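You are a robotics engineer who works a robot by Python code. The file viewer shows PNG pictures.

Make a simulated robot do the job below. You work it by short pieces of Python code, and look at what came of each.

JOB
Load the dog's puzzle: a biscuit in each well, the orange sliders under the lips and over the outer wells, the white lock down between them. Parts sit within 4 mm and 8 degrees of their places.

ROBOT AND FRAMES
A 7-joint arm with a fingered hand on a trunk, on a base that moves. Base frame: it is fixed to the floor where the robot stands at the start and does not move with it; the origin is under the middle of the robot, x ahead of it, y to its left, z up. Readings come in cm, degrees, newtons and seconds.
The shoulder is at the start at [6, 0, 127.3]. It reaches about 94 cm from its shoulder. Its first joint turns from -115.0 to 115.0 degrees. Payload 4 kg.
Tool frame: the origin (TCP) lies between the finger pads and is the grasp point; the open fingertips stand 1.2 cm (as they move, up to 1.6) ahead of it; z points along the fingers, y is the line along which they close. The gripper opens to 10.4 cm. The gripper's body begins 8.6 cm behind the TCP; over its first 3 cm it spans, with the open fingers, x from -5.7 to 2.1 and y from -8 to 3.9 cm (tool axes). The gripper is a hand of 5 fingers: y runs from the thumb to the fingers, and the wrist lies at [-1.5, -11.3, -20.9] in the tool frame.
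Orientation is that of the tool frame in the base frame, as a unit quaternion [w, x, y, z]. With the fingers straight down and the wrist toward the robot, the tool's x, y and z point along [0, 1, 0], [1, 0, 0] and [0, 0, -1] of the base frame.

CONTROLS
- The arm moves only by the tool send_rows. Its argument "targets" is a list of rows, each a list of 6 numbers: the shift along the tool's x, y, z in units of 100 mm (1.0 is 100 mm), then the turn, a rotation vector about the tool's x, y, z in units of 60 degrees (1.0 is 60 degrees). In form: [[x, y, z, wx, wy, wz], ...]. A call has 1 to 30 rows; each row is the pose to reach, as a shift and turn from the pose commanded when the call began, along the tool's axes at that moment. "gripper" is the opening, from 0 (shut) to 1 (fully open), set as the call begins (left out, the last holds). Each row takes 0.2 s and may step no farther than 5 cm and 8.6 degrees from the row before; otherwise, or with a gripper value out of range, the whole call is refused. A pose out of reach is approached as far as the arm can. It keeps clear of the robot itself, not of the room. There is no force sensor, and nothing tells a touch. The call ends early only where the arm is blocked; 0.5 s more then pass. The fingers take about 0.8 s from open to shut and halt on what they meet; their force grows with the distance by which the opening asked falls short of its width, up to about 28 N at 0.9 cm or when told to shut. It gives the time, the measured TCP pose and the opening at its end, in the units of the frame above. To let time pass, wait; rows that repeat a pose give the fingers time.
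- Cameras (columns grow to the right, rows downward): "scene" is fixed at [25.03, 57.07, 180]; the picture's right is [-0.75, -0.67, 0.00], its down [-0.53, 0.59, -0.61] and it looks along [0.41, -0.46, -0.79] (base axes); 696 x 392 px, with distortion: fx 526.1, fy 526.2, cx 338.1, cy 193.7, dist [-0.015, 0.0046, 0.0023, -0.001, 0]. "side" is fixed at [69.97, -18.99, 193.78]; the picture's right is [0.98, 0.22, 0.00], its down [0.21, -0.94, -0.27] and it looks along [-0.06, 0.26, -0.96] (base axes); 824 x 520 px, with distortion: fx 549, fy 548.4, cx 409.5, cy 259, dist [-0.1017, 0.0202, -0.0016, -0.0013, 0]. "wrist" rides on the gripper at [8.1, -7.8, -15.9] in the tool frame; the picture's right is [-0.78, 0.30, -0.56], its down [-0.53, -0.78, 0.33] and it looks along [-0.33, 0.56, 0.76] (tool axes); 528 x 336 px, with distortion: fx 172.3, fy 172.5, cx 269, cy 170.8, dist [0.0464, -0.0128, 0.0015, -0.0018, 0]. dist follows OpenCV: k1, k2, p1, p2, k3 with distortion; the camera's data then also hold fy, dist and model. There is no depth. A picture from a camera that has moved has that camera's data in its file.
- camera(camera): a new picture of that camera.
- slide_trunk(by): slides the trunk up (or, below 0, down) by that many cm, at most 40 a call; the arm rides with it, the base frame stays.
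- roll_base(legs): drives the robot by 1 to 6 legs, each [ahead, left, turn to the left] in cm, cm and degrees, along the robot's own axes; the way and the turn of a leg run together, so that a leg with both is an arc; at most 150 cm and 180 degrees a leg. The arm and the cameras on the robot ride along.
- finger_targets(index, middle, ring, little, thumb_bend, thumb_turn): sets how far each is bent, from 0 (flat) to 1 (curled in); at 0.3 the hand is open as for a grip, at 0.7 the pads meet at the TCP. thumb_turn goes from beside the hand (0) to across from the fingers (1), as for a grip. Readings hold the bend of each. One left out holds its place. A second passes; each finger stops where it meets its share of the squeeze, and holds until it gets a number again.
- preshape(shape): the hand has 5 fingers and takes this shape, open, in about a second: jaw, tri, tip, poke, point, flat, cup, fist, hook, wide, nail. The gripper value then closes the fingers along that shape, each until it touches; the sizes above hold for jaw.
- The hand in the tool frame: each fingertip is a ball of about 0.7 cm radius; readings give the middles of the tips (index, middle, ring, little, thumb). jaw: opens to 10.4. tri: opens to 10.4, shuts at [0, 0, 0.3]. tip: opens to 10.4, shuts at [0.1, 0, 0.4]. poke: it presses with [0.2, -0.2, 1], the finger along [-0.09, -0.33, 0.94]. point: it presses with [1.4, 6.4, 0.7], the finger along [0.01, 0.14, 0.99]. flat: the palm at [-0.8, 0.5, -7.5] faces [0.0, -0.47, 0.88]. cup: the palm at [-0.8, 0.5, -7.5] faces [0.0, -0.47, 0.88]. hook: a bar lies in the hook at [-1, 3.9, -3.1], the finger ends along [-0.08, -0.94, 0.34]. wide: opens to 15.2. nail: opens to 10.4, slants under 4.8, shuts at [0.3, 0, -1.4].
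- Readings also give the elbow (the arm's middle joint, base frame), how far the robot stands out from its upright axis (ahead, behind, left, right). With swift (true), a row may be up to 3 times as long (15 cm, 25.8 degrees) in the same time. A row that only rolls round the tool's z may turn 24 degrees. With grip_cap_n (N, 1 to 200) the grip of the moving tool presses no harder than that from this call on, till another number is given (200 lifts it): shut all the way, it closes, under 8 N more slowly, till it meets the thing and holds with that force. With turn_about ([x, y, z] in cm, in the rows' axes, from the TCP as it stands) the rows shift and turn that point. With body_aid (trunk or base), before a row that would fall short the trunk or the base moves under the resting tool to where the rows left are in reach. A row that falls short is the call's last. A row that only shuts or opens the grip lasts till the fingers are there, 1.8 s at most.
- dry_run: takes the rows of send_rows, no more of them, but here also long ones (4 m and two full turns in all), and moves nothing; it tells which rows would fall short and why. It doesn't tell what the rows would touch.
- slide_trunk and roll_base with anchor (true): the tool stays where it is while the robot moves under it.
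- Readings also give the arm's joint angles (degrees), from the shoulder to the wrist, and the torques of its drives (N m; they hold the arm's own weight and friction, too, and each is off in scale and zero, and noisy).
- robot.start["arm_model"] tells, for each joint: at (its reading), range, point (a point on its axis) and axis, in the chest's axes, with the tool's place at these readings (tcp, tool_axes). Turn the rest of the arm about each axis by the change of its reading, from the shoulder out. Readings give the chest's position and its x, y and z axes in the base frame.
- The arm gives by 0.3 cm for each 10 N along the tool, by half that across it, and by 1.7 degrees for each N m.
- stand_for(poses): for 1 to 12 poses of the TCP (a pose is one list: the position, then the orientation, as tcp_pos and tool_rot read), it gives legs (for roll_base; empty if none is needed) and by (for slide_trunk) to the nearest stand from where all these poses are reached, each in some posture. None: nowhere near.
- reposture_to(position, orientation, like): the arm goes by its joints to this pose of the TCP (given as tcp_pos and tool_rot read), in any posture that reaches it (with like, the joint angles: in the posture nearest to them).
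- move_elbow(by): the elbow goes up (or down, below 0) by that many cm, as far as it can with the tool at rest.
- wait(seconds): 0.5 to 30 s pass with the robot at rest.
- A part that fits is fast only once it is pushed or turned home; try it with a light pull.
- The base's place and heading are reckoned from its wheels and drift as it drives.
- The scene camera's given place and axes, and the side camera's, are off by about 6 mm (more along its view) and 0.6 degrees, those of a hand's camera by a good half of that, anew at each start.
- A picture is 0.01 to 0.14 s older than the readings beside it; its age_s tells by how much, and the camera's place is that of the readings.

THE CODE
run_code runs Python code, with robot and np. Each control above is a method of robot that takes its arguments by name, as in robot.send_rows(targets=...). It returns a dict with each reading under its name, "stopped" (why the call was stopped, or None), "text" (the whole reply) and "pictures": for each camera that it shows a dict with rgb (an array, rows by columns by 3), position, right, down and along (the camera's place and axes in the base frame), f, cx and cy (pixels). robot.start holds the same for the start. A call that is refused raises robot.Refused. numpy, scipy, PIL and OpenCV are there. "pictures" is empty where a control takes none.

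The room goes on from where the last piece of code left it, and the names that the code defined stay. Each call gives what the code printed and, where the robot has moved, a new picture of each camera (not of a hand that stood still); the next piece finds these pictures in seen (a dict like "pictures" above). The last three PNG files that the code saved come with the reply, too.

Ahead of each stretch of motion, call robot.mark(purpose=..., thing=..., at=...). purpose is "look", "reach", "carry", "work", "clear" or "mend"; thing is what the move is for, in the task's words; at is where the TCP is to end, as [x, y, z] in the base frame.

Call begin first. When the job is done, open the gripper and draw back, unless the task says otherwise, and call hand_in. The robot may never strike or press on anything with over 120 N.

Request:
begin()

```text
The code runs in /workdir/runs/start0.
clock: 0.0
tcp_pos: [40.65, -23.02, 107.33]
tool_rot: [0.0, 0.707, 0.707, 0.0]
finger_gap: 10.36
shape: jaw
bend: [0.3, 0.3, 0.3, 0.3, 0.3, 0.97]
fingertips: [[0.65, 5.79, 0.3], [-1.07, 5.9, 0.42], [-2.76, 5.86, 0.03], [-4.27, 5.76, -1.9], [0.03, -5.92, 0.17]]
joint angles: [29.8, 28.7, -19.3, 122.4, -90.8, -34.1, 55.5]
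joint torques: [0.46, -11.58, -1.01, -2.76, 0.29, -0.29, -0.16]
elbow: [20.51, -8.59, 158.19]
trunk travel left (down, up): [-85.3, 13.7]
robot x, y, heading: [-0.12, 0.14, -0.1]
stands out: [48.2, 27.6, 27.6, 30.5]
chest position: [0.19, -0.11, 127.33]
chest axes: [[1.0, 0.0, -0.001], [0.0, 1.0, 0.0001], [0.001, -0.0001, 1.0]]
at 0 s; pictures: scene, wrist, side
```

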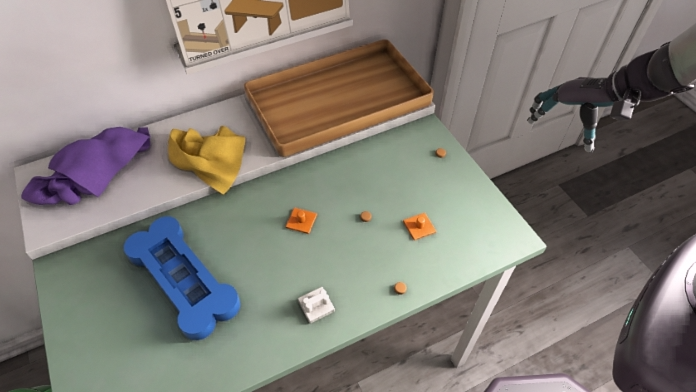

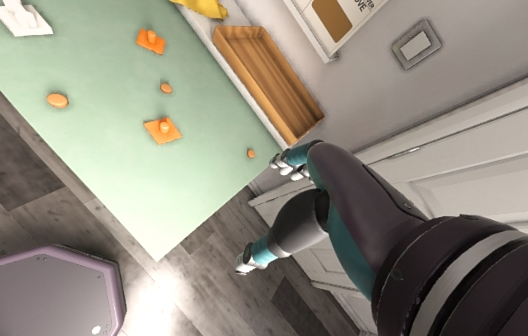

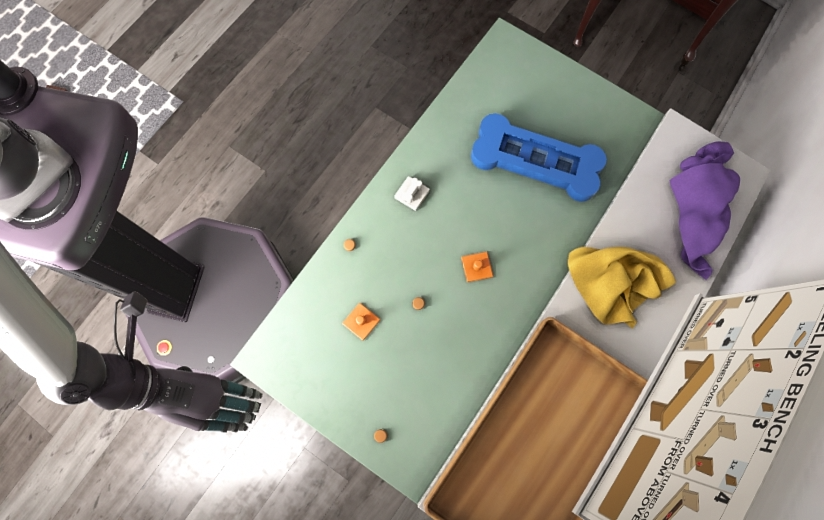

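```python
import numpy as np, cv2, json
from PIL import Image
S=robot.start
print(S.keys())
print(S['text'] if 'text' in S else '')
print(S['arm_model'])
for k,p in S['pictures'].items():
    print(k,{a:b for a,b in p.items() if a!='rgb'})
    Image.fromarray(p['rgb']).save(f'start_{k}.png')
def crop(p,x0,y0,x1,y1,s,name):
    im=Image.fromarray(p['rgb'] if isinstance(p,dict) else p).crop((x0,y0,x1,y1)).resize(((x1-x0)*s,(y1-y0)*s),Image.BICUBIC)
    im.save(name); return im
crop(S['pictures']['side'],460,100,620,215,7,'a.png')
crop(S['pictures']['scene'],110,205,255,350,7,'b.png')
crop(S['pictures']['side'],330,160,510,350,6,'c.png')
```

```text
dict_keys(['stopped', 'text', 'clock', 'tcp_pos', 'tool_rot', 'finger_gap', 'shape', 'bend', 'fingertips', 'joint angles', 'joint torques', 'elbow', 'trunk travel left (down, up)', 'robot x, y, heading', 'stands out', 'chest position', 'chest axes', 'pictures', 'arm_model'])
clock: 0.0
tcp_pos: [40.65, -23.02, 107.33]
tool_rot: [0.0, 0.707, 0.707, 0.0]
finger_gap: 10.36
shape: jaw
bend: [0.3, 0.3, 0.3, 0.3, 0.3, 0.97]
fingertips: [[0.65, 5.79, 0.3], [-1.07, 5.9, 0.42], [-2.76, 5.86, 0.03], [-4.27, 5.76, -1.9], [0.03, -5.92, 0.17]]
joint angles: [29.8, 28.7, -19.3, 122.4, -90.8, -34.1, 55.5]
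joint torques: [0.46, -11.58, -1.01, -2.76, 0.29, -0.29, -0.16]
elbow: [20.51, -8.59, 158.19]
trunk travel left (down, up): [-85.3, 13.7]
robot x, y, heading: [-0.12, 0.14, -0.1]
stands out: [48.2, 27.6, 27.6, 30.5]
chest position: [0.19, -0.11, 127.33]
chest axes: [[1.0, 0.0, -0.001], [0.0, 1.0, 0.0001], [0.001, -0.0001, 1.0]]
{'at': [29.76, 28.7, -19.33, 122.36, -90.76, -34.1, 55.53], 'range': [[-112.0, 112.0], [-18.0, 155.0], [-147.0, 147.0], [2.0, 152.0], [-164.0, 164.0], [-115.0, 115.0], [-172.0, 172.0]], 'point': [[5.88, 0.02, -9.98], [5.87, 0.02, 0.02], [10.24, -2.48, 9.23], [20.43, -8.32, 30.73], [23.19, -13.5, 21.19], [29.04, -24.5, 0.91], [33.26, -24.5, -4.67]], 'axis': [[0.001, -0.0001, -1.0], [0.4964, 0.8681, 0.0004], [0.416, -0.2383, 0.8776], [0.7206, 0.6751, -0.1583], [0.2459, -0.4623, -0.8519], [-0.6578, 0.566, -0.497], [0.6028, -0.0001, -0.7979]], 'slides': [False, False, False, False, False, False, False], 'tcp': [40.41, -23.0, -19.99], 'tool_axes': [[0.0, 1.0, -0.0001], [1.0, 0.0, 0.0013], [0.0013, -0.0001, -1.0]]}
scene {'position': array([ 25.03,  57.07, 180.  ]), 'right': array([-0.7455, -0.6665,  0.    ]), 'down': array([-0.5261,  0.5885, -0.6139]), 'along': array([ 0.4092, -0.4577, -0.7894]), 'f': 526.1, 'cx': 338.1, 'cy': 193.7, 'fy': 526.2, 'dist': array([-0.015 ,  0.0046,  0.0023, -0.001 ,  0.    ]), 'model': 'radial', 'age_s': 0.106}
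wrist {'position': array([ 32.79, -14.81, 123.11]), 'right': array([ 0.2967, -0.7771,  0.5551]), 'down': array([-0.7764, -0.5347, -0.3337]), 'along': array([ 0.5561, -0.3319, -0.7619]), 'f': 172.3, 'cx': 269.0, 'cy': 170.8, 'fy': 172.5, 'dist': array([ 0.0464, -0.0128,  0.0015, -0.0018,  0.    ]), 'model': 'radial', 'age_s': 0.106}
side {'position': array([ 69.97, -18.99, 193.78]), 'right': array([0.9754, 0.2204, 0.    ]), 'down': array([ 0.2122, -0.9393, -0.2697]), 'along': array([-0.0594,  0.2631, -0.9629]), 'f': 549.0, 'cx': 409.5, 'cy': 259.0, 'fy': 548.4, 'dist': array([-0.1017,  0.0202, -0.0016, -0.0013,  0.    ]), 'model': 'radial', 'age_s': 0.102}
at 0 s; pictures: a.png, b.png, c.png
```

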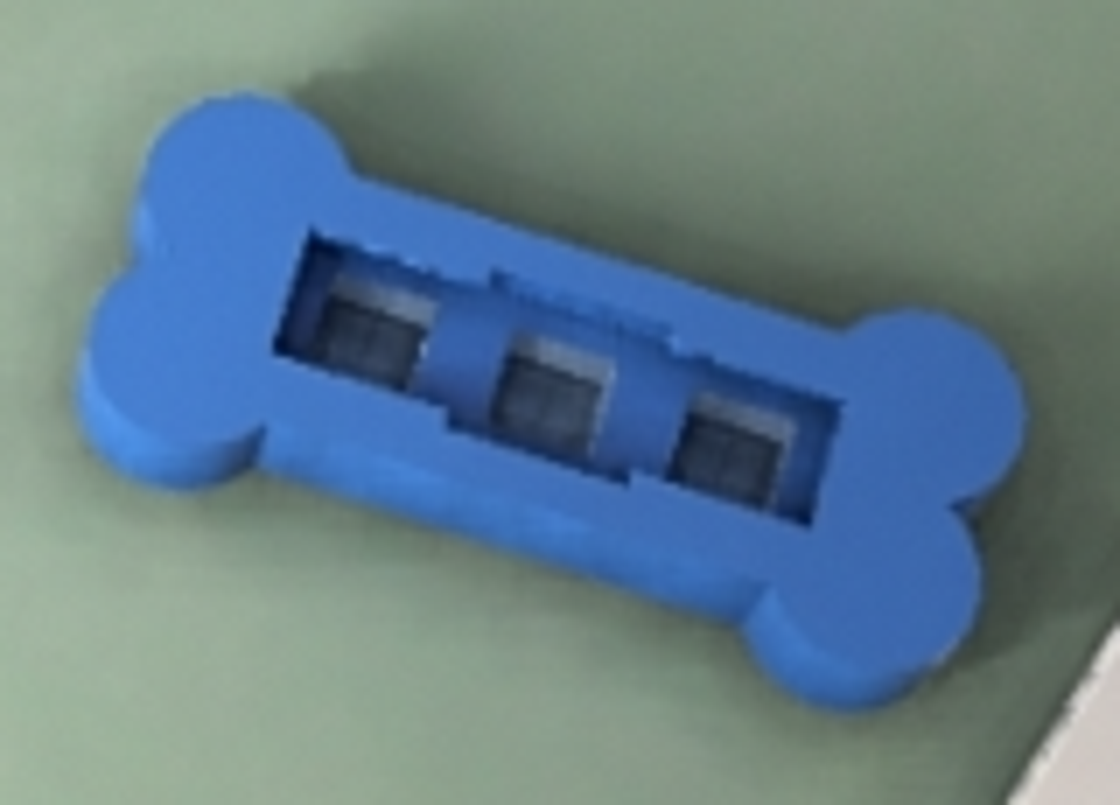

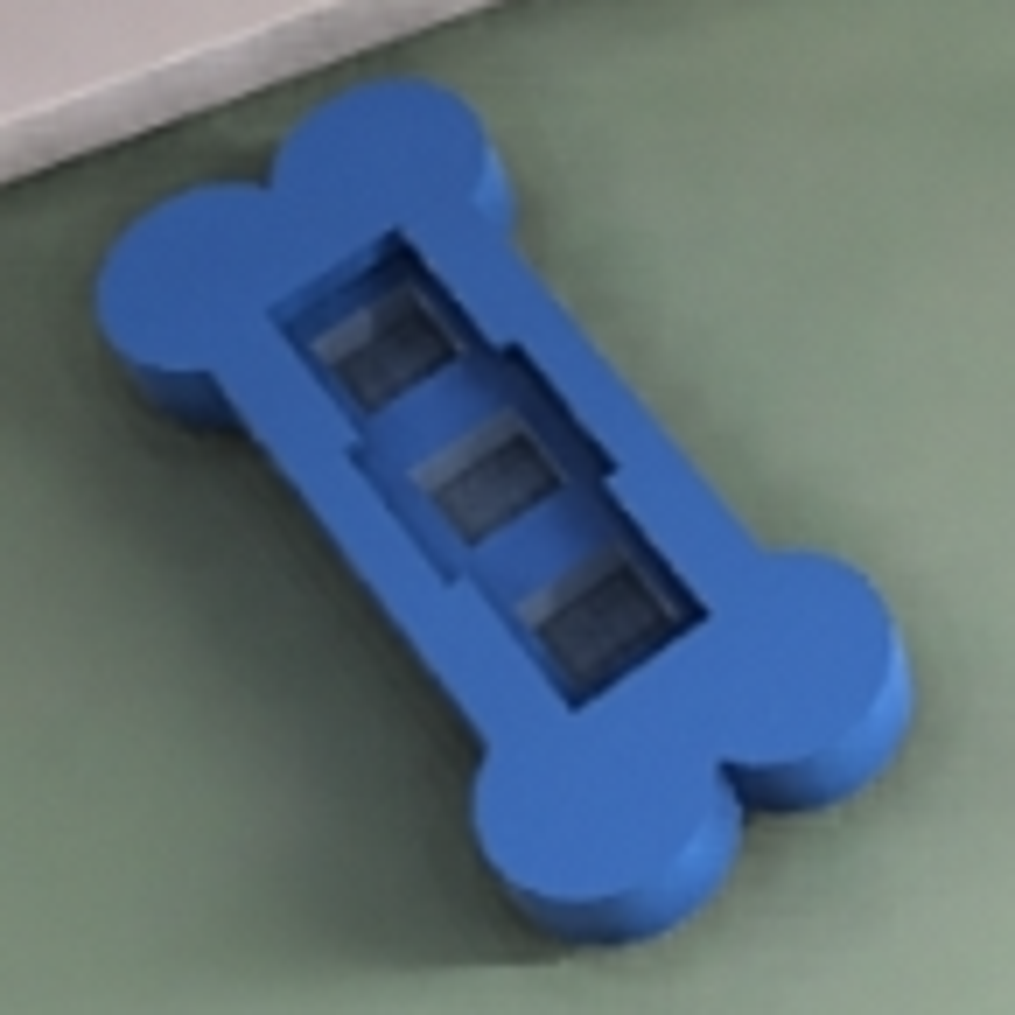

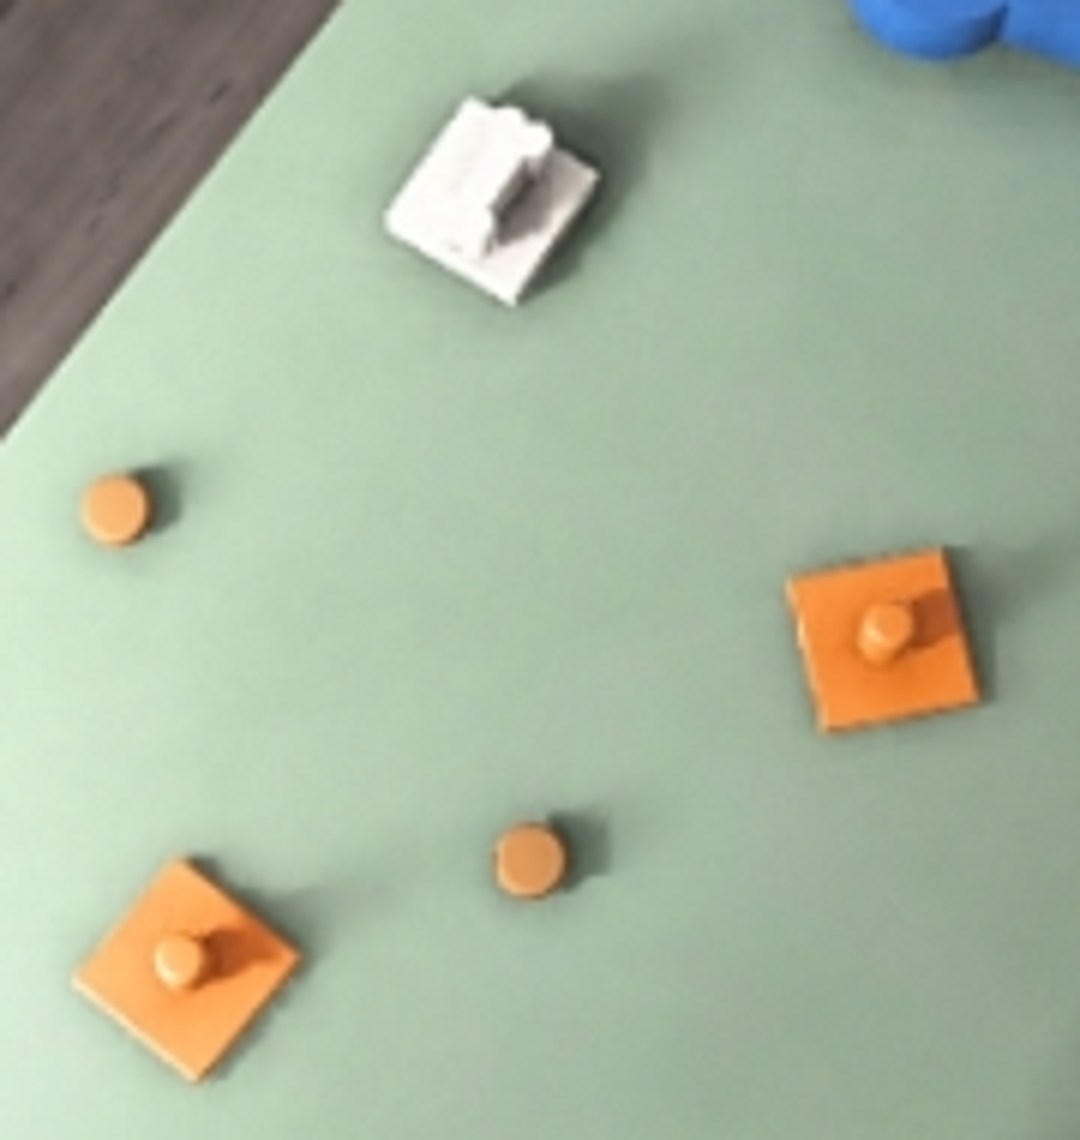

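```python
def avg(cam,n=8):
    ims=[];
    for i in range(n):
        p=robot.camera(camera=cam)['pictures'][cam]
        ims.append(p['rgb'].astype(float))
    q=dict(p); q['f32']=np.mean(ims,0); q['rgb']=np.clip(q['f32']+.5,0,255).astype(np.uint8); q['sd']=np.std(ims,0).mean()
    return q
P0={c:avg(c) for c in ['scene','side','wrist']}
print({c:P0[c]['sd'] for c in P0})
def crop(p,x0,y0,x1,y1,s,name=None,gain=1,gamma=1):
    a=p['f32'] if (isinstance(p,dict) and 'f32' in p) else (p['rgb'] if isinstance(p,dict) else p)
    a=a[y0:y1,x0:x1].astype(np.float32)
    a=cv2.resize(a,None,fx=s,fy=s,interpolation=cv2.INTER_CUBIC)
    a=255*np.clip(a*gain/255,0,1)**gamma
    im=Image.fromarray(a.astype(np.uint8))
    if name: im.save(name)
    return im
crop(P0['scene'],280,195,450,335,7,'a.png')
crop(P0['scene'],290,278,345,330,16,'b.png',gamma=1.5)
crop(P0['wrist'],0,0,270,180,4,'c.png',gamma=1.3)
```

```text
{'scene': np.float64(0.6906328904563411), 'side': np.float64(0.6838791182650956), 'wrist': np.float64(6.135744841348829)}
at 0 s; pictures: a.png, b.png, c.png
```

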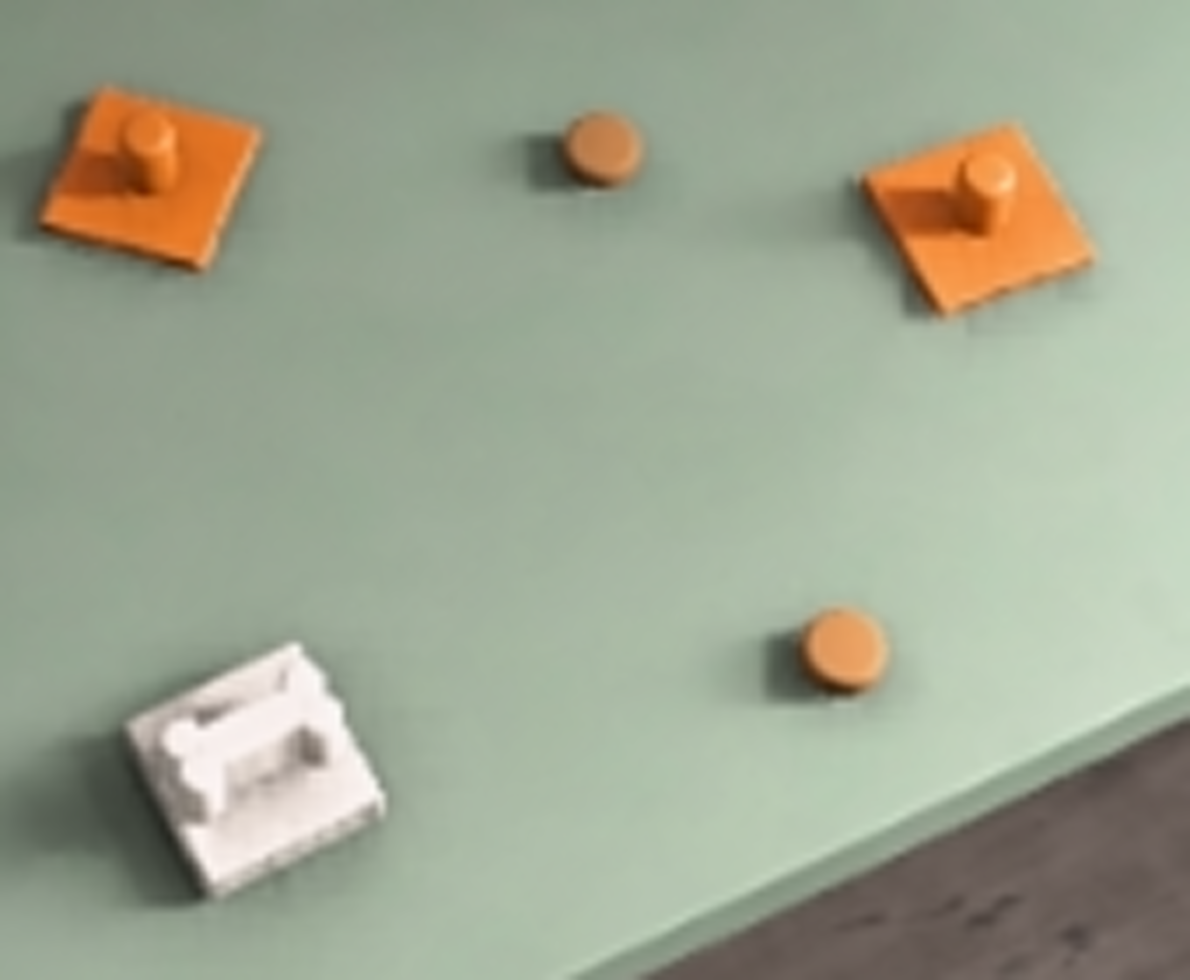

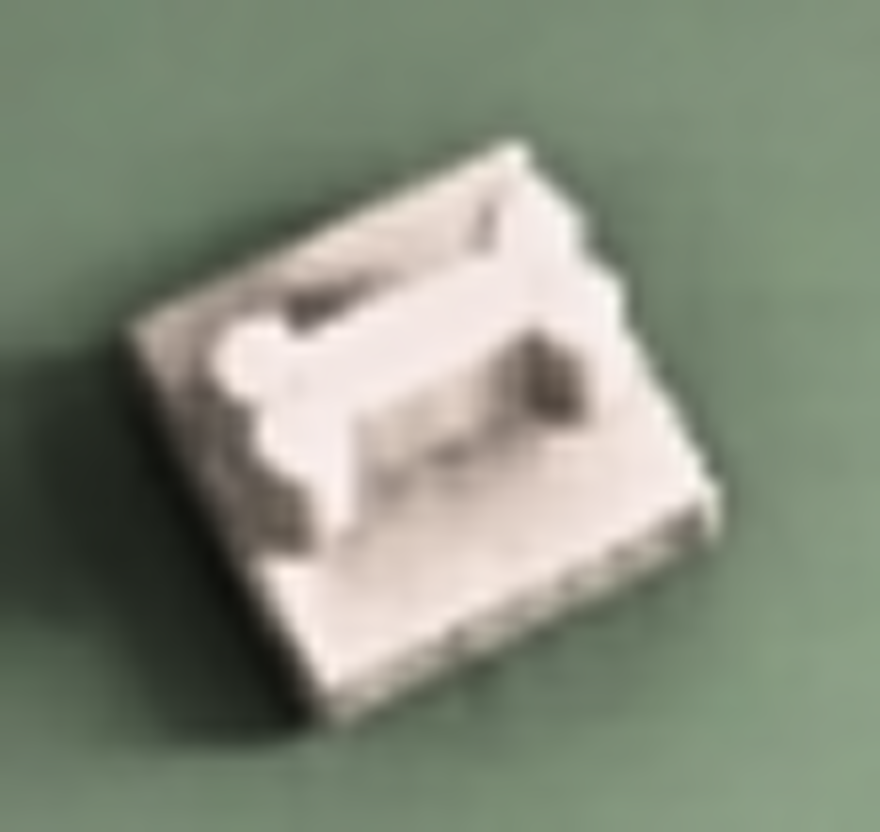

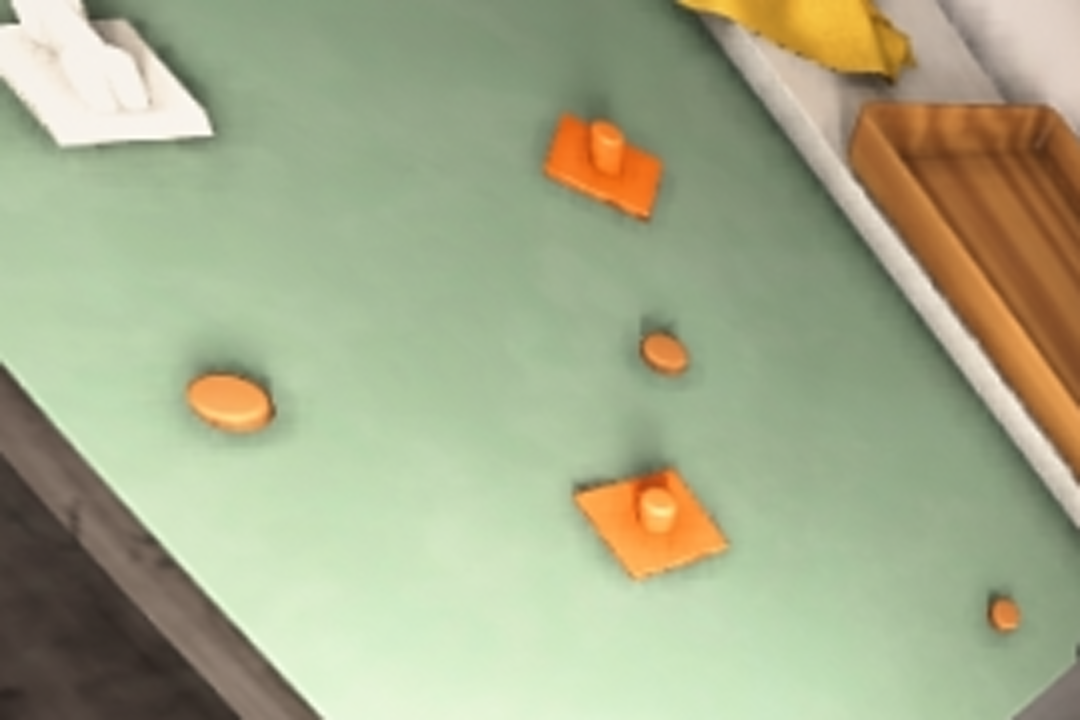

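```python
from scipy.spatial.transform import Rotation as Rot
from scipy.optimize import least_squares
np.set_printoptions(precision=2,suppress=True,linewidth=150)
def camR(p):
    M=np.array([p['right'],p['down'],p['along']],float)
    u,s,vt=np.linalg.svd(M); return u@vt
def Kmat(p): return np.array([[p['f'],0,p['cx']],[0,p.get('fy',p['f']),p['cy']],[0,0,1.]])
def proj(p,X):
    X=np.atleast_2d(np.array(X,float)); c=(X-p['position'])@camR(p).T
    x=c[:,0]/c[:,2]; y=c[:,1]/c[:,2]; k1,k2,p1,p2,k3=p['dist']; r2=x*x+y*y
    d=1+k1*r2+k2*r2**2+k3*r2**3
    xd=x*d+2*p1*x*y+p2*(r2+2*x*x); yd=y*d+p1*(r2+2*y*y)+2*p2*x*y
    return np.c_[p['f']*xd+p['cx'],p['fy']*yd+p['cy']]
def ray(p,uv):
    uv=np.atleast_2d(np.array(uv,float))
    n=cv2.undistortPointsIter(uv.reshape(-1,1,2),Kmat(p),np.array(p['dist'],float),None,None,(cv2.TERM_CRITERIA_COUNT|cv2.TERM_CRITERIA_EPS,100,1e-10)).reshape(-1,2)
    d=np.c_[n,np.ones(len(n))]@camR(p)
    return d/np.linalg.norm(d,axis=1,keepdims=True)
def onz(p,uv,z):
    d=ray(p,uv); t=(z-p['position'][2])/d[:,2]; return p['position']+d*t[:,None]
def tri(obs):
    A=np.zeros((3,3));b=np.zeros(3)
    for p,uv in obs:
        d=ray(p,uv)[0];M=np.eye(3)-np.outer(d,d);A+=M;b+=M@p['position']
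    X=np.linalg.solve(A,b)
    return X,[ (proj(p,X)[0]-uv) for p,uv in obs]
def Z(x0,y0,s): return lambda u,v: np.array([x0+(u+.5)/s-.5,y0+(v+.5)/s-.5])
sa=Z(460,100,7); sb=Z(110,205,7); sc=Z(330,160,6); sd=Z(280,195,7); sw=Z(0,0,4)
pts={
 'b1':{'side':sc(116,508),'scene':sd(845,647),'wrist':sw(230,397)},
 'b2':{'side':sc(530,859),'scene':sd(604,146),'wrist':sw(665,351)},
 'k1':{'side':sc(888,625),'scene':sd(149,133),'wrist':sw(607,133)},
 'k2':{'side':sc(179,958),'scene':sd(989,174),'wrist':sw(657,502)},
 's1a':{'side':sc(786,579),'scene':sd(204,267),'wrist':sw(543,170)},
 's1b':{'side':sc(943,546),'scene':sd(39,220),'wrist':sw(565,113)},
 's1c':{'side':sc(979,697),'scene':sd(102,86),'wrist':sw(664,160)},
 's1d':{'side':sc(822,731),'scene':sd(265,130),'wrist':sw(650,217)},
 's2a':{'side':sc(180,855),'scene':sd(943,314),'wrist':sw(573,493)},
 's2b':{'side':sc(301,957),'scene':sd(860,177),'wrist':sw(673,467)},
 's2c':{'side':sc(196,1081),'scene':sd(1014,121),'wrist':sw(729,545)},
 's2d':{'side':sc(73,981),'scene':sd(1097,256),'wrist':sw(637,579)},
 'la':{'side':sc(470,95),'scene':sd(213,886)},
 'lb':{'side':sc(600,173),'scene':sd(124,724)},
 'lc':{'side':sc(515,298),'scene':sd(298,643)},
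 'ld':{'side':sc(385,214),'scene':sd(386,797)},
 'c_nl':{'side':sa(311,229),'scene':sb(574,712)},
 'c_nr':{'side':sa(273,352),'scene':sb(709,613)},
 'c_fl':{'side':sa(844,402),'scene':sb(267,314)},
 'c_fr':{'side':sa(810,526),'scene':sb(398,227)},
 'g_nl':{'side':sa(494,270),'scene':sb(446,584)},
 'g_nr':{'side':sa(444,427),'scene':sb(620,466)},
 'g_fl':{'side':sa(676,327),'scene':sb(346,451)},
 'g_fr':{'side':sa(627,487),'scene':sb(516,341)},
 'b3':{'side':np.array([380.3,435.5]),'scene':np.array([440.3,152]),'wrist':sw(1004,612)},
}
for k,o in pts.items():
    X,r=tri([(P0[c],uv) for c,uv in o.items()]); print(k,X,np.array(r).ravel())
```

```text
b1 [49.61 10.83 82.83] [-2.32  3.38 -1.3   1.88 -1.41 -3.79]
b2 [66.4   1.88 82.67] [-2.98  2.96 -1.49  2.6   0.95 -2.83]
k1 [76.79 12.18 84.39] [-2.64  3.35 -1.65  2.82  0.81 -3.21]
k2 [55.73 -4.25 84.77] [-3.08  2.27 -1.1   2.57  1.51 -2.92]
s1a [73.1  13.63 82.05] [-2.68  3.65 -1.62  2.81  0.44 -3.49]
s1b [78.3  15.91 82.11] [-2.71  4.19 -1.87  2.75  0.04 -3.74]
s1c [80.51 10.82 82.29] [-2.76  3.77 -1.87  2.44  0.29 -3.05]
s1d [75.35  8.5  82.2 ] [-2.91  3.52 -1.87  2.42  0.45 -2.94]
s2a [54.57 -0.52 82.48] [-3.24  2.48 -1.65  1.86  0.7  -2.62]
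s2b [59.55 -2.94 82.48] [-2.67  2.12 -1.09  2.22  1.15 -2.37]
s2c [57.05 -7.89 82.66] [-2.96  2.2  -1.    2.44  1.31 -2.61]
s2d [52.12 -5.54 82.54] [-3.07  2.33 -1.15  1.99  0.84 -2.73]
la [58.29 28.83 84.45] [-2.39  0.87 -2.77 -0.66]
lb [63.55 26.93 84.42] [-2.17  0.83 -2.43 -0.6 ]
lc [61.62 21.67 84.27] [-2.07  0.75 -2.25 -0.52]
ld [56.41 23.67 84.54] [-2.15  0.74 -2.41 -0.54]
c_nl [76.72 42.49 86.66] [-2.36  1.18 -2.87 -0.84]
c_nr [76.29 38.05 86.63] [-2.37  1.13 -2.77 -0.81]
c_fl [93.93 40.46 86.51] [-2.61  1.39 -2.93 -1.01]
c_fr [93.41 35.99 86.64] [-2.59  1.32 -2.79 -0.96]
g_nl [82.56 42.42 86.62] [-2.35  1.21 -2.8  -0.86]
g_nr [81.87 36.73 86.63] [-2.42  1.18 -2.74 -0.84]
g_fl [88.36 41.74 86.55] [-2.81  1.48 -3.25 -1.06]
g_fr [87.69 36.08 86.42] [-2.7   1.35 -2.97 -0.97]
b3 [ 64.93 -25.13  82.71] [-3.06  1.16 -1.61  3.    2.25 -1.57]
at 0 s; pictures: none, as the robot has not moved
```

```python
def q2R(q): return Rot.from_quat([q[1],q[2],q[3],q[0]]).as_matrix()
def R2q(R):
    q=Rot.from_matrix(R).as_quat(); return [float(q[3]),float(q[0]),float(q[1]),float(q[2])]
def tips(r):
    return np.array(r['tcp_pos'])+np.array(r['fingertips'])@q2R(r['tool_rot']).T
def overlay(p,box,s,pts3=None,name=None,lines=None,gamma=1,gain=1,pts2=None):
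    x0,y0,x1,y1=box
    im=np.array(crop(p,x0,y0,x1,y1,s,gamma=gamma,gain=gain)).copy()
    f=lambda uv:((uv-[x0,y0]+.5)*s-.5)
    if pts3 is not None:
        for uv in f(proj(p,pts3)): cv2.drawMarker(im,tuple(int(round(a)) for a in uv),(255,0,0),cv2.MARKER_CROSS,12,1)
    if pts2 is not None:
        for uv in f(np.array(pts2)): cv2.drawMarker(im,tuple(int(round(a)) for a in uv),(0,255,0),cv2.MARKER_CROSS,8,1)
    if lines is not None:
        for L in lines:
            uv=f(proj(p,L)); cv2.polylines(im,[np.round(uv*16).astype(np.int32)],False,(255,255,0),1,cv2.LINE_AA,4)
    if name: Image.fromarray(im).save(name)
    return im
T=tips(S); print(T)
overlay(P0['scene'],(510,70,640,165),9,T,'a.png',gamma=.7)
overlay(P0['side'],(170,365,280,445),10,T,'b.png',gamma=.7)
overlay(P0['wrist'],(220,125,350,290),7,T,'c.png',gamma=.7);
```

```text
[[ 46.44 -22.37 107.03]
 [ 46.55 -24.09 106.91]
 [ 46.51 -25.78 107.3 ]
 [ 46.41 -27.29 109.23]
 [ 34.73 -22.99 107.16]]
at 0 s; pictures: a.png, b.png, c.png
```

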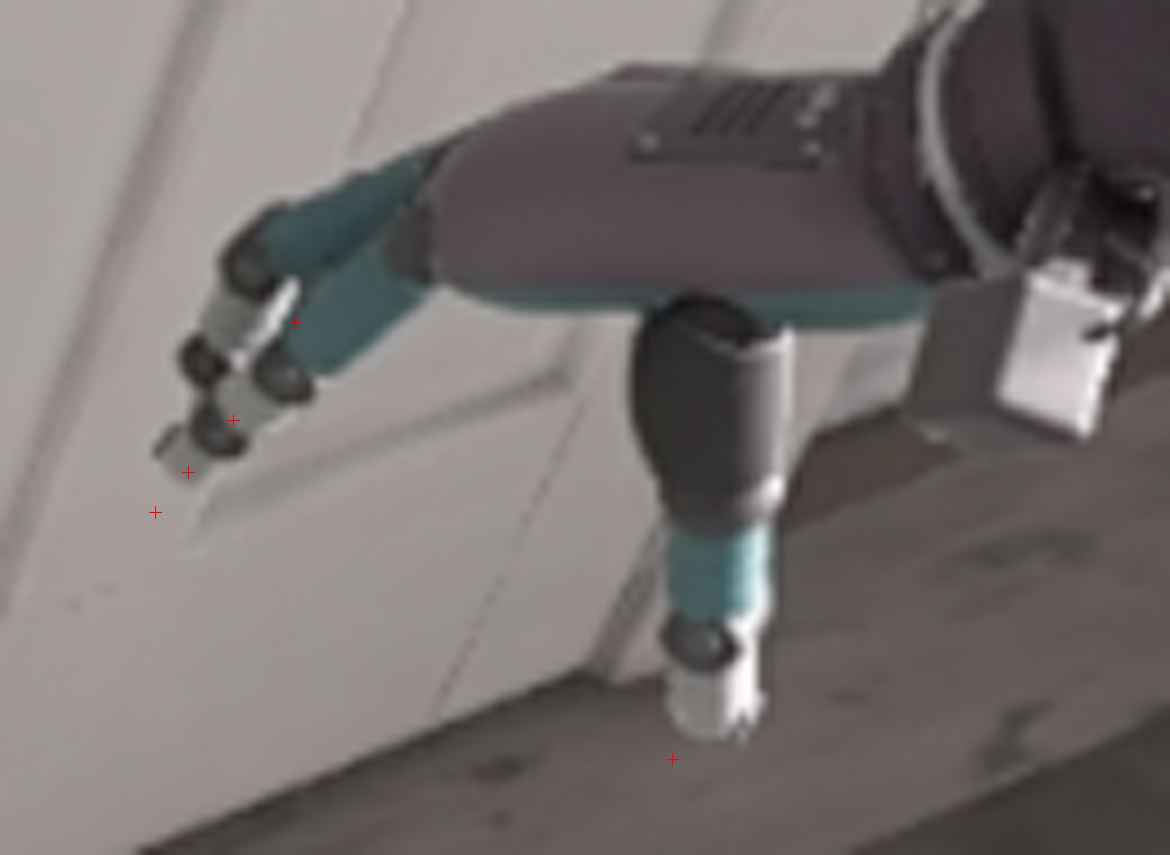

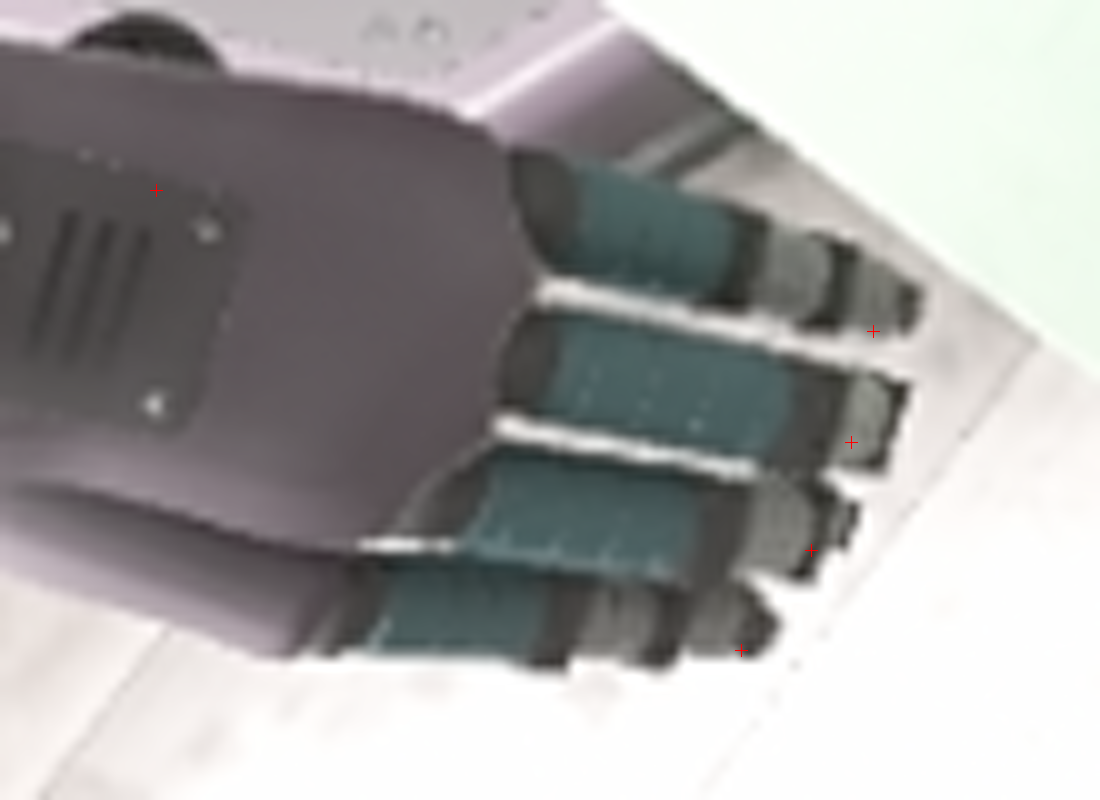

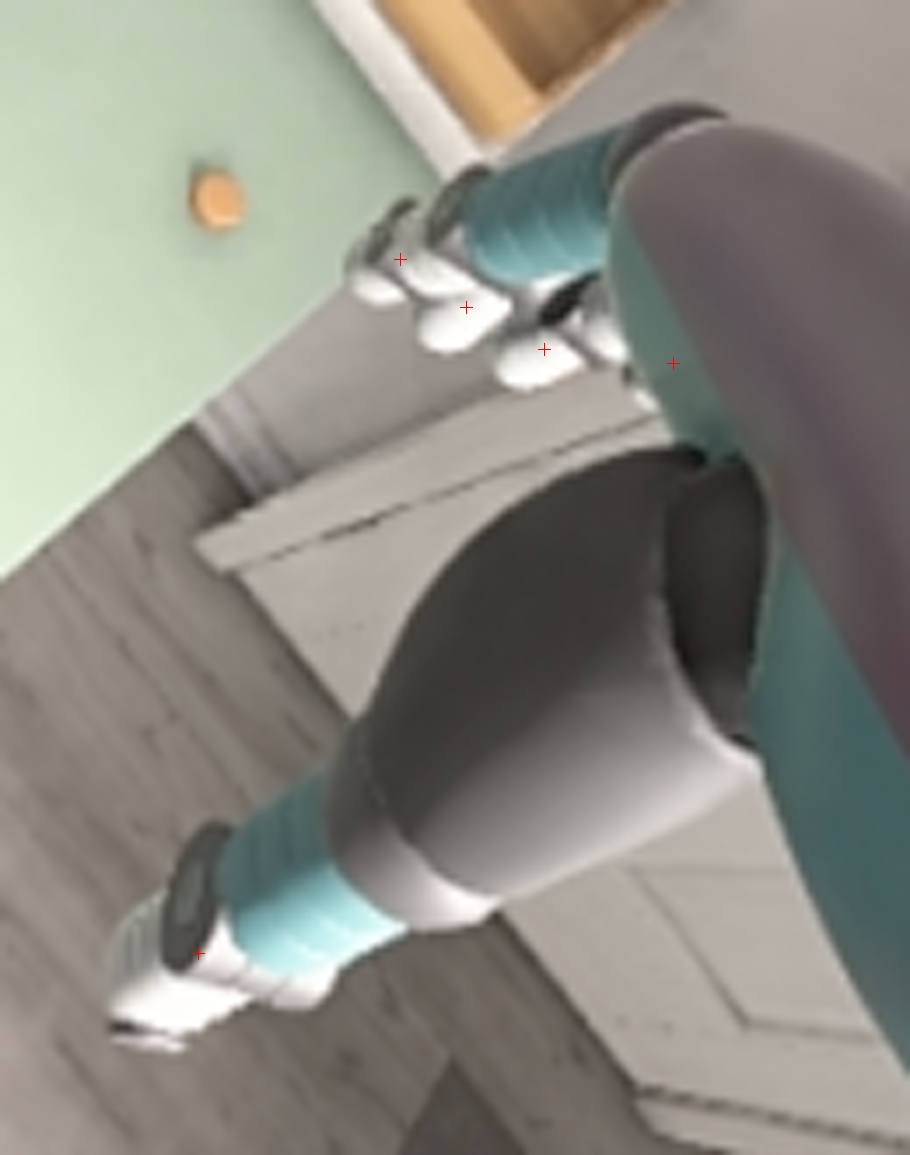

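```python
crop(P0['side'],220,345,270,395,16,'a.png')
crop(P0['scene'],520,225,570,275,16,'b.png')
crop(P0['wrist'],135,235,185,285,16,'c.png')
for c in ['side']:
    for uv in [(232,366),(499,18),(663,112),(419,504)]:
        print(c,uv,onz(P0[c],uv,82))
```

```text
side (232, 366) [[ 32.9  -18.47  82.  ]]
side (499, 18) [[71.05 76.76 82.  ]]
side (663, 112) [[113.55  59.87  82.  ]]
side (419, 504) [[ 75.64 -35.69  82.  ]]
at 0 s; pictures: a.png, b.png, c.png
```

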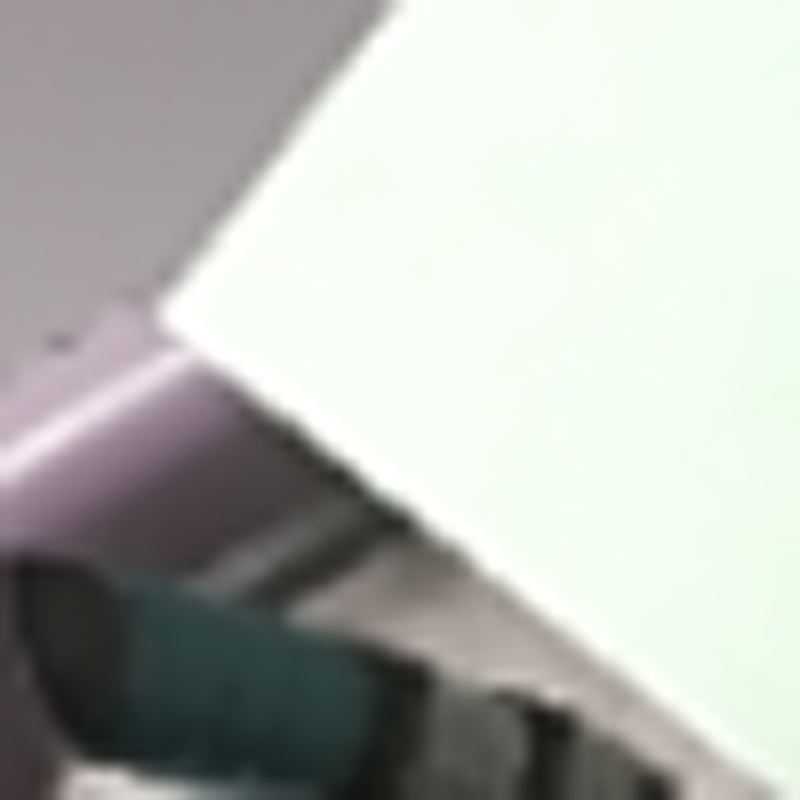

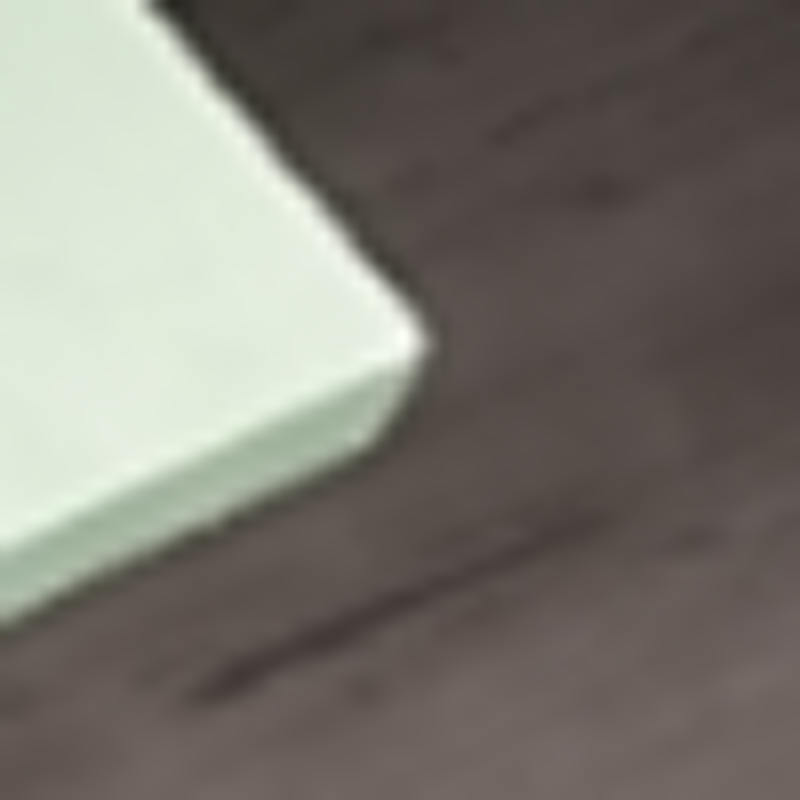

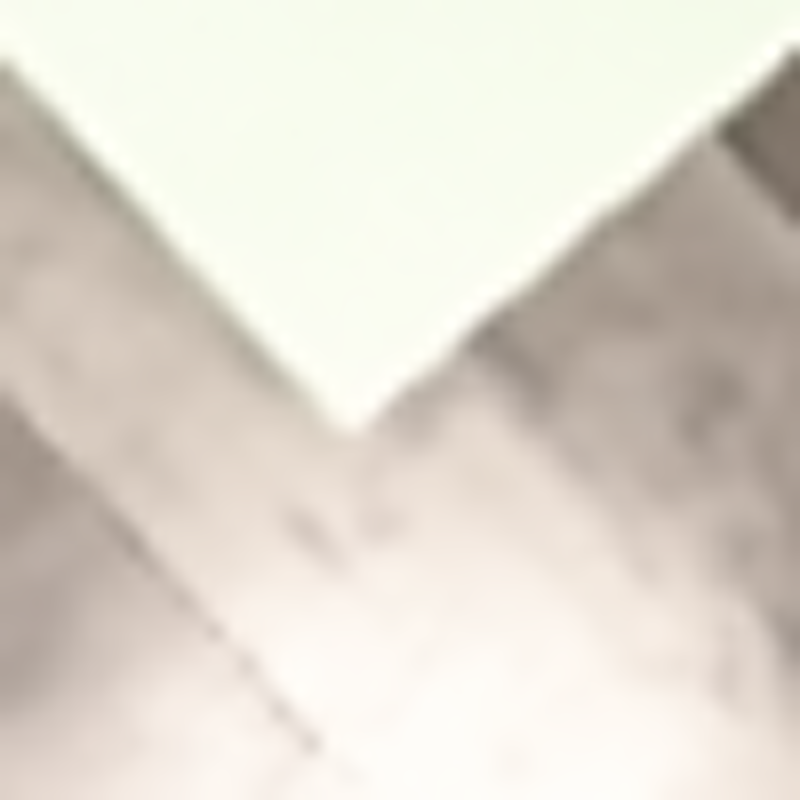

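```python
pts['tc']={'side':Z(220,345,16)(148,318),'scene':Z(520,225,16)(436,342),'wrist':Z(135,235,16)(350,443)}
def adj(p,d):
    q=dict(p); R=camR(p)  # rows: cam axes ; d in camera axes (rot rad, shift cm)
    Rn=Rot.from_rotvec(d[3:6]).as_matrix().T@R
    q['right'],q['down'],q['along']=Rn
    q['position']=np.array(p['position'])+R.T@d[:3]
    return q
fix=[('scene',Z(510,70,9)(190,452),T[0],1.5),('scene',Z(510,70,9)(712,705),T[4],1.5),
     ('side',Z(170,365,10)(888,298),T[0],1.5),('side',Z(170,365,10)(748,620),T[3],1.5),
     ('wrist',Z(220,125,7)(378,270),T[0],1.5),('wrist',Z(220,125,7)(447,318),T[1],1.5),('wrist',Z(220,125,7)(525,358),T[2],1.5),('wrist',Z(220,125,7)(160,985),T[4],2)]
names=list(pts); cams=['scene','side','wrist']
groups=[['s1a','s1b','s1c','s1d','s2a','s2b','s2c','s2d'],['b1','b2','b3'],['k1','k2'],['la','lb','lc','ld'],['c_nl','c_nr','c_fl','c_fr','g_nl','g_nr','g_fl','g_fr']]
sig={'scene':[.4,.4,.7]+[np.radians(.45)]*3,'side':[.4,.4,.7]+[np.radians(.45)]*3,'wrist':[.25,.25,.35]+[np.radians(.3)]*3}
def res(x):
    C={c:adj(P0[c],x[6*i:6*i+6]) for i,c in enumerate(cams)}
    X=dict(zip(names,x[18:].reshape(-1,3))); r=[]
    for i,c in enumerate(cams): r+=list(x[6*i:6*i+6]/sig[c])
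    for k in names:
        for c,uv in pts[k].items(): r+=list((proj(C[c],X[k])[0]-uv)/.4)
    for c,uv,Y,s in fix: r+=list((proj(C[c],Y)[0]-uv)/s)
    for g in groups:
        z=np.array([X[k][2] for k in g]); r+=list((z-z.mean())/.02)
    r.append((X['s1a'][2]-X['tc'][2]-.5)/.2)
    return np.array(r)
x0=np.r_[np.zeros(18),np.concatenate([tri([(P0[c],uv) for c,uv in pts[k].items()])[0] for k in names])]
sol=least_squares(res,x0); x=sol.x
print(sol.cost,len(sol.fun)-len(x))
D={c:x[6*i:6*i+6] for i,c in enumerate(cams)}
for c in cams: print(c,D[c][:3],np.degrees(D[c][3:]))
X=dict(zip(names,x[18:].reshape(-1,3)))
cov=np.linalg.inv(sol.jac.T@sol.jac); sdv=np.sqrt(np.diag(cov))[18:].reshape(-1,3)
C0={c:adj(P0[c],D[c]) for c in cams}
for k,s in zip(names,sdv): print(k,X[k],s,np.array([proj(C0[c],X[k])[0]-uv for c,uv in pts[k].items()]).ravel())
for c,uv,Y,s in fix: print(c,proj(C0[c],Y)[0]-uv)
for g in (['s1a','s1b','s1c','s1d'],['s2a','s2b','s2c','s2d'],['la','lb','lc','ld'],['c_nl','c_nr','c_fr','c_fl'],['g_nl','g_nr','g_fr','g_fl']):
    A=np.array([X[k] for k in g]); e=np.roll(A,-1,0)-A
    print(g,A.mean(0),np.linalg.norm(e,axis=1),np.degrees(np.arctan2(e[:,1],e[:,0])))
```

```text
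22.519916211000286 96
scene [-0.34  0.22 -0.09] [-0.44 -0.23  0.15]
side [-0.25  0.18  0.86] [-0.36  0.08  0.16]
wrist [ 0.41 -0.15  0.02] [ 0.06 -0.1  -0.18]
b1 [49.91 11.12 81.35] [0.17 0.19 0.28] [ 0.04  0.19 -0.08 -0.12 -0.17  0.05]
b2 [66.88  2.02 81.35] [0.21 0.18 0.29] [-0.03 -0.   -0.09  0.09  0.08  0.05]
k1 [77.25 12.4  83.3 ] [0.26 0.23 0.28] [ 0.11 -0.31  0.17  0.13  0.28  0.07]
k2 [56.14 -4.19 83.3 ] [0.16 0.15 0.28] [-0.09 -0.19  0.08  0.24  0.38 -0.16]
s1a [73.54 13.87 80.98] [0.25 0.23 0.29] [-0.08 -0.03  0.23 -0.04  0.15 -0.44]
s1b [78.79 16.16 80.98] [0.28 0.25 0.29] [-0.02  0.5   0.02  0.1  -0.21 -0.37]
s1c [81.06 11.06 80.99] [0.28 0.23 0.29] [ 0.17  0.31 -0.22  0.19 -0.37  0.41]
s1d [75.85  8.7  80.98] [0.25 0.21 0.29] [-0.08  0.12 -0.2  -0.13 -0.21  0.14]
s2a [54.96 -0.4  80.98] [0.17 0.16 0.29] [-0.43 -0.16 -0.46 -0.38 -0.01  0.16]
s2b [60.   -2.86 80.98] [0.18 0.16 0.29] [ 0.31 -0.4   0.16 -0.09  0.11  0.41]
s2c [57.51 -7.91 80.99] [0.16 0.15 0.29] [ 0.25  0.16  0.09  0.34 -0.01  0.09]
s2d [52.49 -5.5  80.98] [0.15 0.14 0.29] [-0.21  0.07  0.04 -0.28 -0.17 -0.28]
la [58.63 29.17 81.68] [0.23 0.27 0.3 ] [-0.33  0.11 -0.3  -0.08]
lb [63.98 27.24 81.68] [0.24 0.27 0.3 ] [ 0.02 -0.    0.01  0.01]
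lc [61.99 21.89 81.67] [0.23 0.24 0.3 ] [ 0.01 -0.25  0.12 -0.21]
ld [56.72 23.91 81.68] [0.22 0.25 0.3 ] [-0.02  0.26 -0.13  0.2 ]
c_nl [77.46 43.11 83.88] [0.32 0.35 0.3 ] [0.14 0.02 0.09 0.1 ]
c_nr [77.   38.58 83.88] [0.31 0.33 0.3 ] [0.1  0.05 0.06 0.1 ]
c_fl [94.92 41.03 83.88] [0.39 0.37 0.3 ] [ 0.01 -0.14  0.06 -0.1 ]
c_fr [94.43 36.5  83.88] [0.38 0.35 0.3 ] [0.08 0.12 0.01 0.18]
g_nl [83.4  43.03 83.88] [0.34 0.36 0.3 ] [ 0.21 -0.07  0.19  0.1 ]
g_nr [82.68 37.24 83.88] [0.33 0.34 0.3 ] [0.12 0.06 0.07 0.14]
g_fl [89.27 42.33 83.88] [0.37 0.37 0.3 ] [-0.25  0.05 -0.21 -0.15]
g_fr [88.53 36.56 83.88] [0.35 0.34 0.3 ] [-0.21 -0.19 -0.09 -0.32]
b3 [ 65.4  -25.4   81.34] [0.19 0.17 0.29] [ 0.15 -0.32  0.06 -0.07  0.36  0.31]
tc [ 31.97 -18.87  80.49] [0.13 0.14 0.32] [ 0.19  0.01  0.26  0.03 -0.03 -0.06]
scene [0.06 0.87]
scene [-0.28  0.13]
side [-1.7   0.45]
side [-0.83  0.52]
wrist [ 0.27 -0.2 ]
wrist [-0.01 -0.23]
wrist [-0.08  0.07]
wrist [ 0.88 -2.68]
['s1a', 's1b', 's1c', 's1d'] [77.31 12.45 80.98] [5.73 5.58 5.72 5.66] [  23.62  -66.02 -155.62  114.06]
['s2a', 's2b', 's2c', 's2d'] [56.24 -4.17 80.98] [5.61 5.62 5.57 5.67] [ -26.09 -116.25  154.43   64.17]
['la', 'lb', 'lc', 'ld'] [60.33 25.55 81.68] [5.69 5.71 5.64 5.59] [ -19.86 -110.43  159.     70.05]
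['c_nl', 'c_nr', 'c_fr', 'c_fl'] [85.95 39.81 83.88] [ 4.56 17.55  4.56 17.58] [-95.79  -6.8   83.84 173.21]
['g_nl', 'g_nr', 'g_fr', 'g_fl'] [85.97 39.79 83.88] [5.84 5.89 5.82 5.91] [-97.08  -6.61  82.69 173.18]
at 0 s; pictures: none, as the robot has not moved
```

```python
def Rz(a): a=np.radians(a); return np.array([[np.cos(a),-np.sin(a),0],[np.sin(a),np.cos(a),0],[0,0,1.]])
def rect(p,c,yaw,z,w,h,ppc=60,gain=1,gamma=1,grid=True):
    xs=(np.arange(int(2*w*ppc))+.5)/ppc-w; ys=h-(np.arange(int(2*h*ppc))+.5)/ppc
    U,V=np.meshgrid(xs,ys); L=np.c_[U.ravel(),V.ravel(),np.zeros(U.size)]@Rz(yaw).T+[c[0],c[1],z]
    uv=proj(p,L).astype(np.float32).reshape(U.shape+(2,))
    a=(p['f32'] if 'f32' in p else p['rgb']).astype(np.float32)
    im=cv2.remap(a,uv[...,0],uv[...,1],cv2.INTER_CUBIC)
    im=(255*np.clip(im*gain/255,0,1)**gamma).astype(np.uint8).copy()
    if grid:
        for i in range(-int(w),int(w)+1):
            for j in range(-int(h),int(h)+1):
                cv2.drawMarker(im,(int((i+w)*ppc),int((h-j)*ppc)),(255,0,0) if (i==0 or j==0) else (255,255,0),cv2.MARKER_CROSS,5,1)
    return im
def save(name,*ims,axis=0): Image.fromarray(np.concatenate(ims,axis)).save(name)
PC=np.array([85.96,39.8]); PY=-6.75; ZT=80.42; ZP=83.88
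save('a.png',*[rect(C0[c],PC,PY,ZP,10,4.5,60,gain=1.4,gamma=.8) for c in ['scene','side']])
for c in ['scene','side']: print(c,(C0[c]['position']-[*PC,ZP])@Rz(PY))
```

```text
scene [-62.48  10.4   96.05]
side [ -9.23 -60.29 109.02]
at 0 s; pictures: a.png
```

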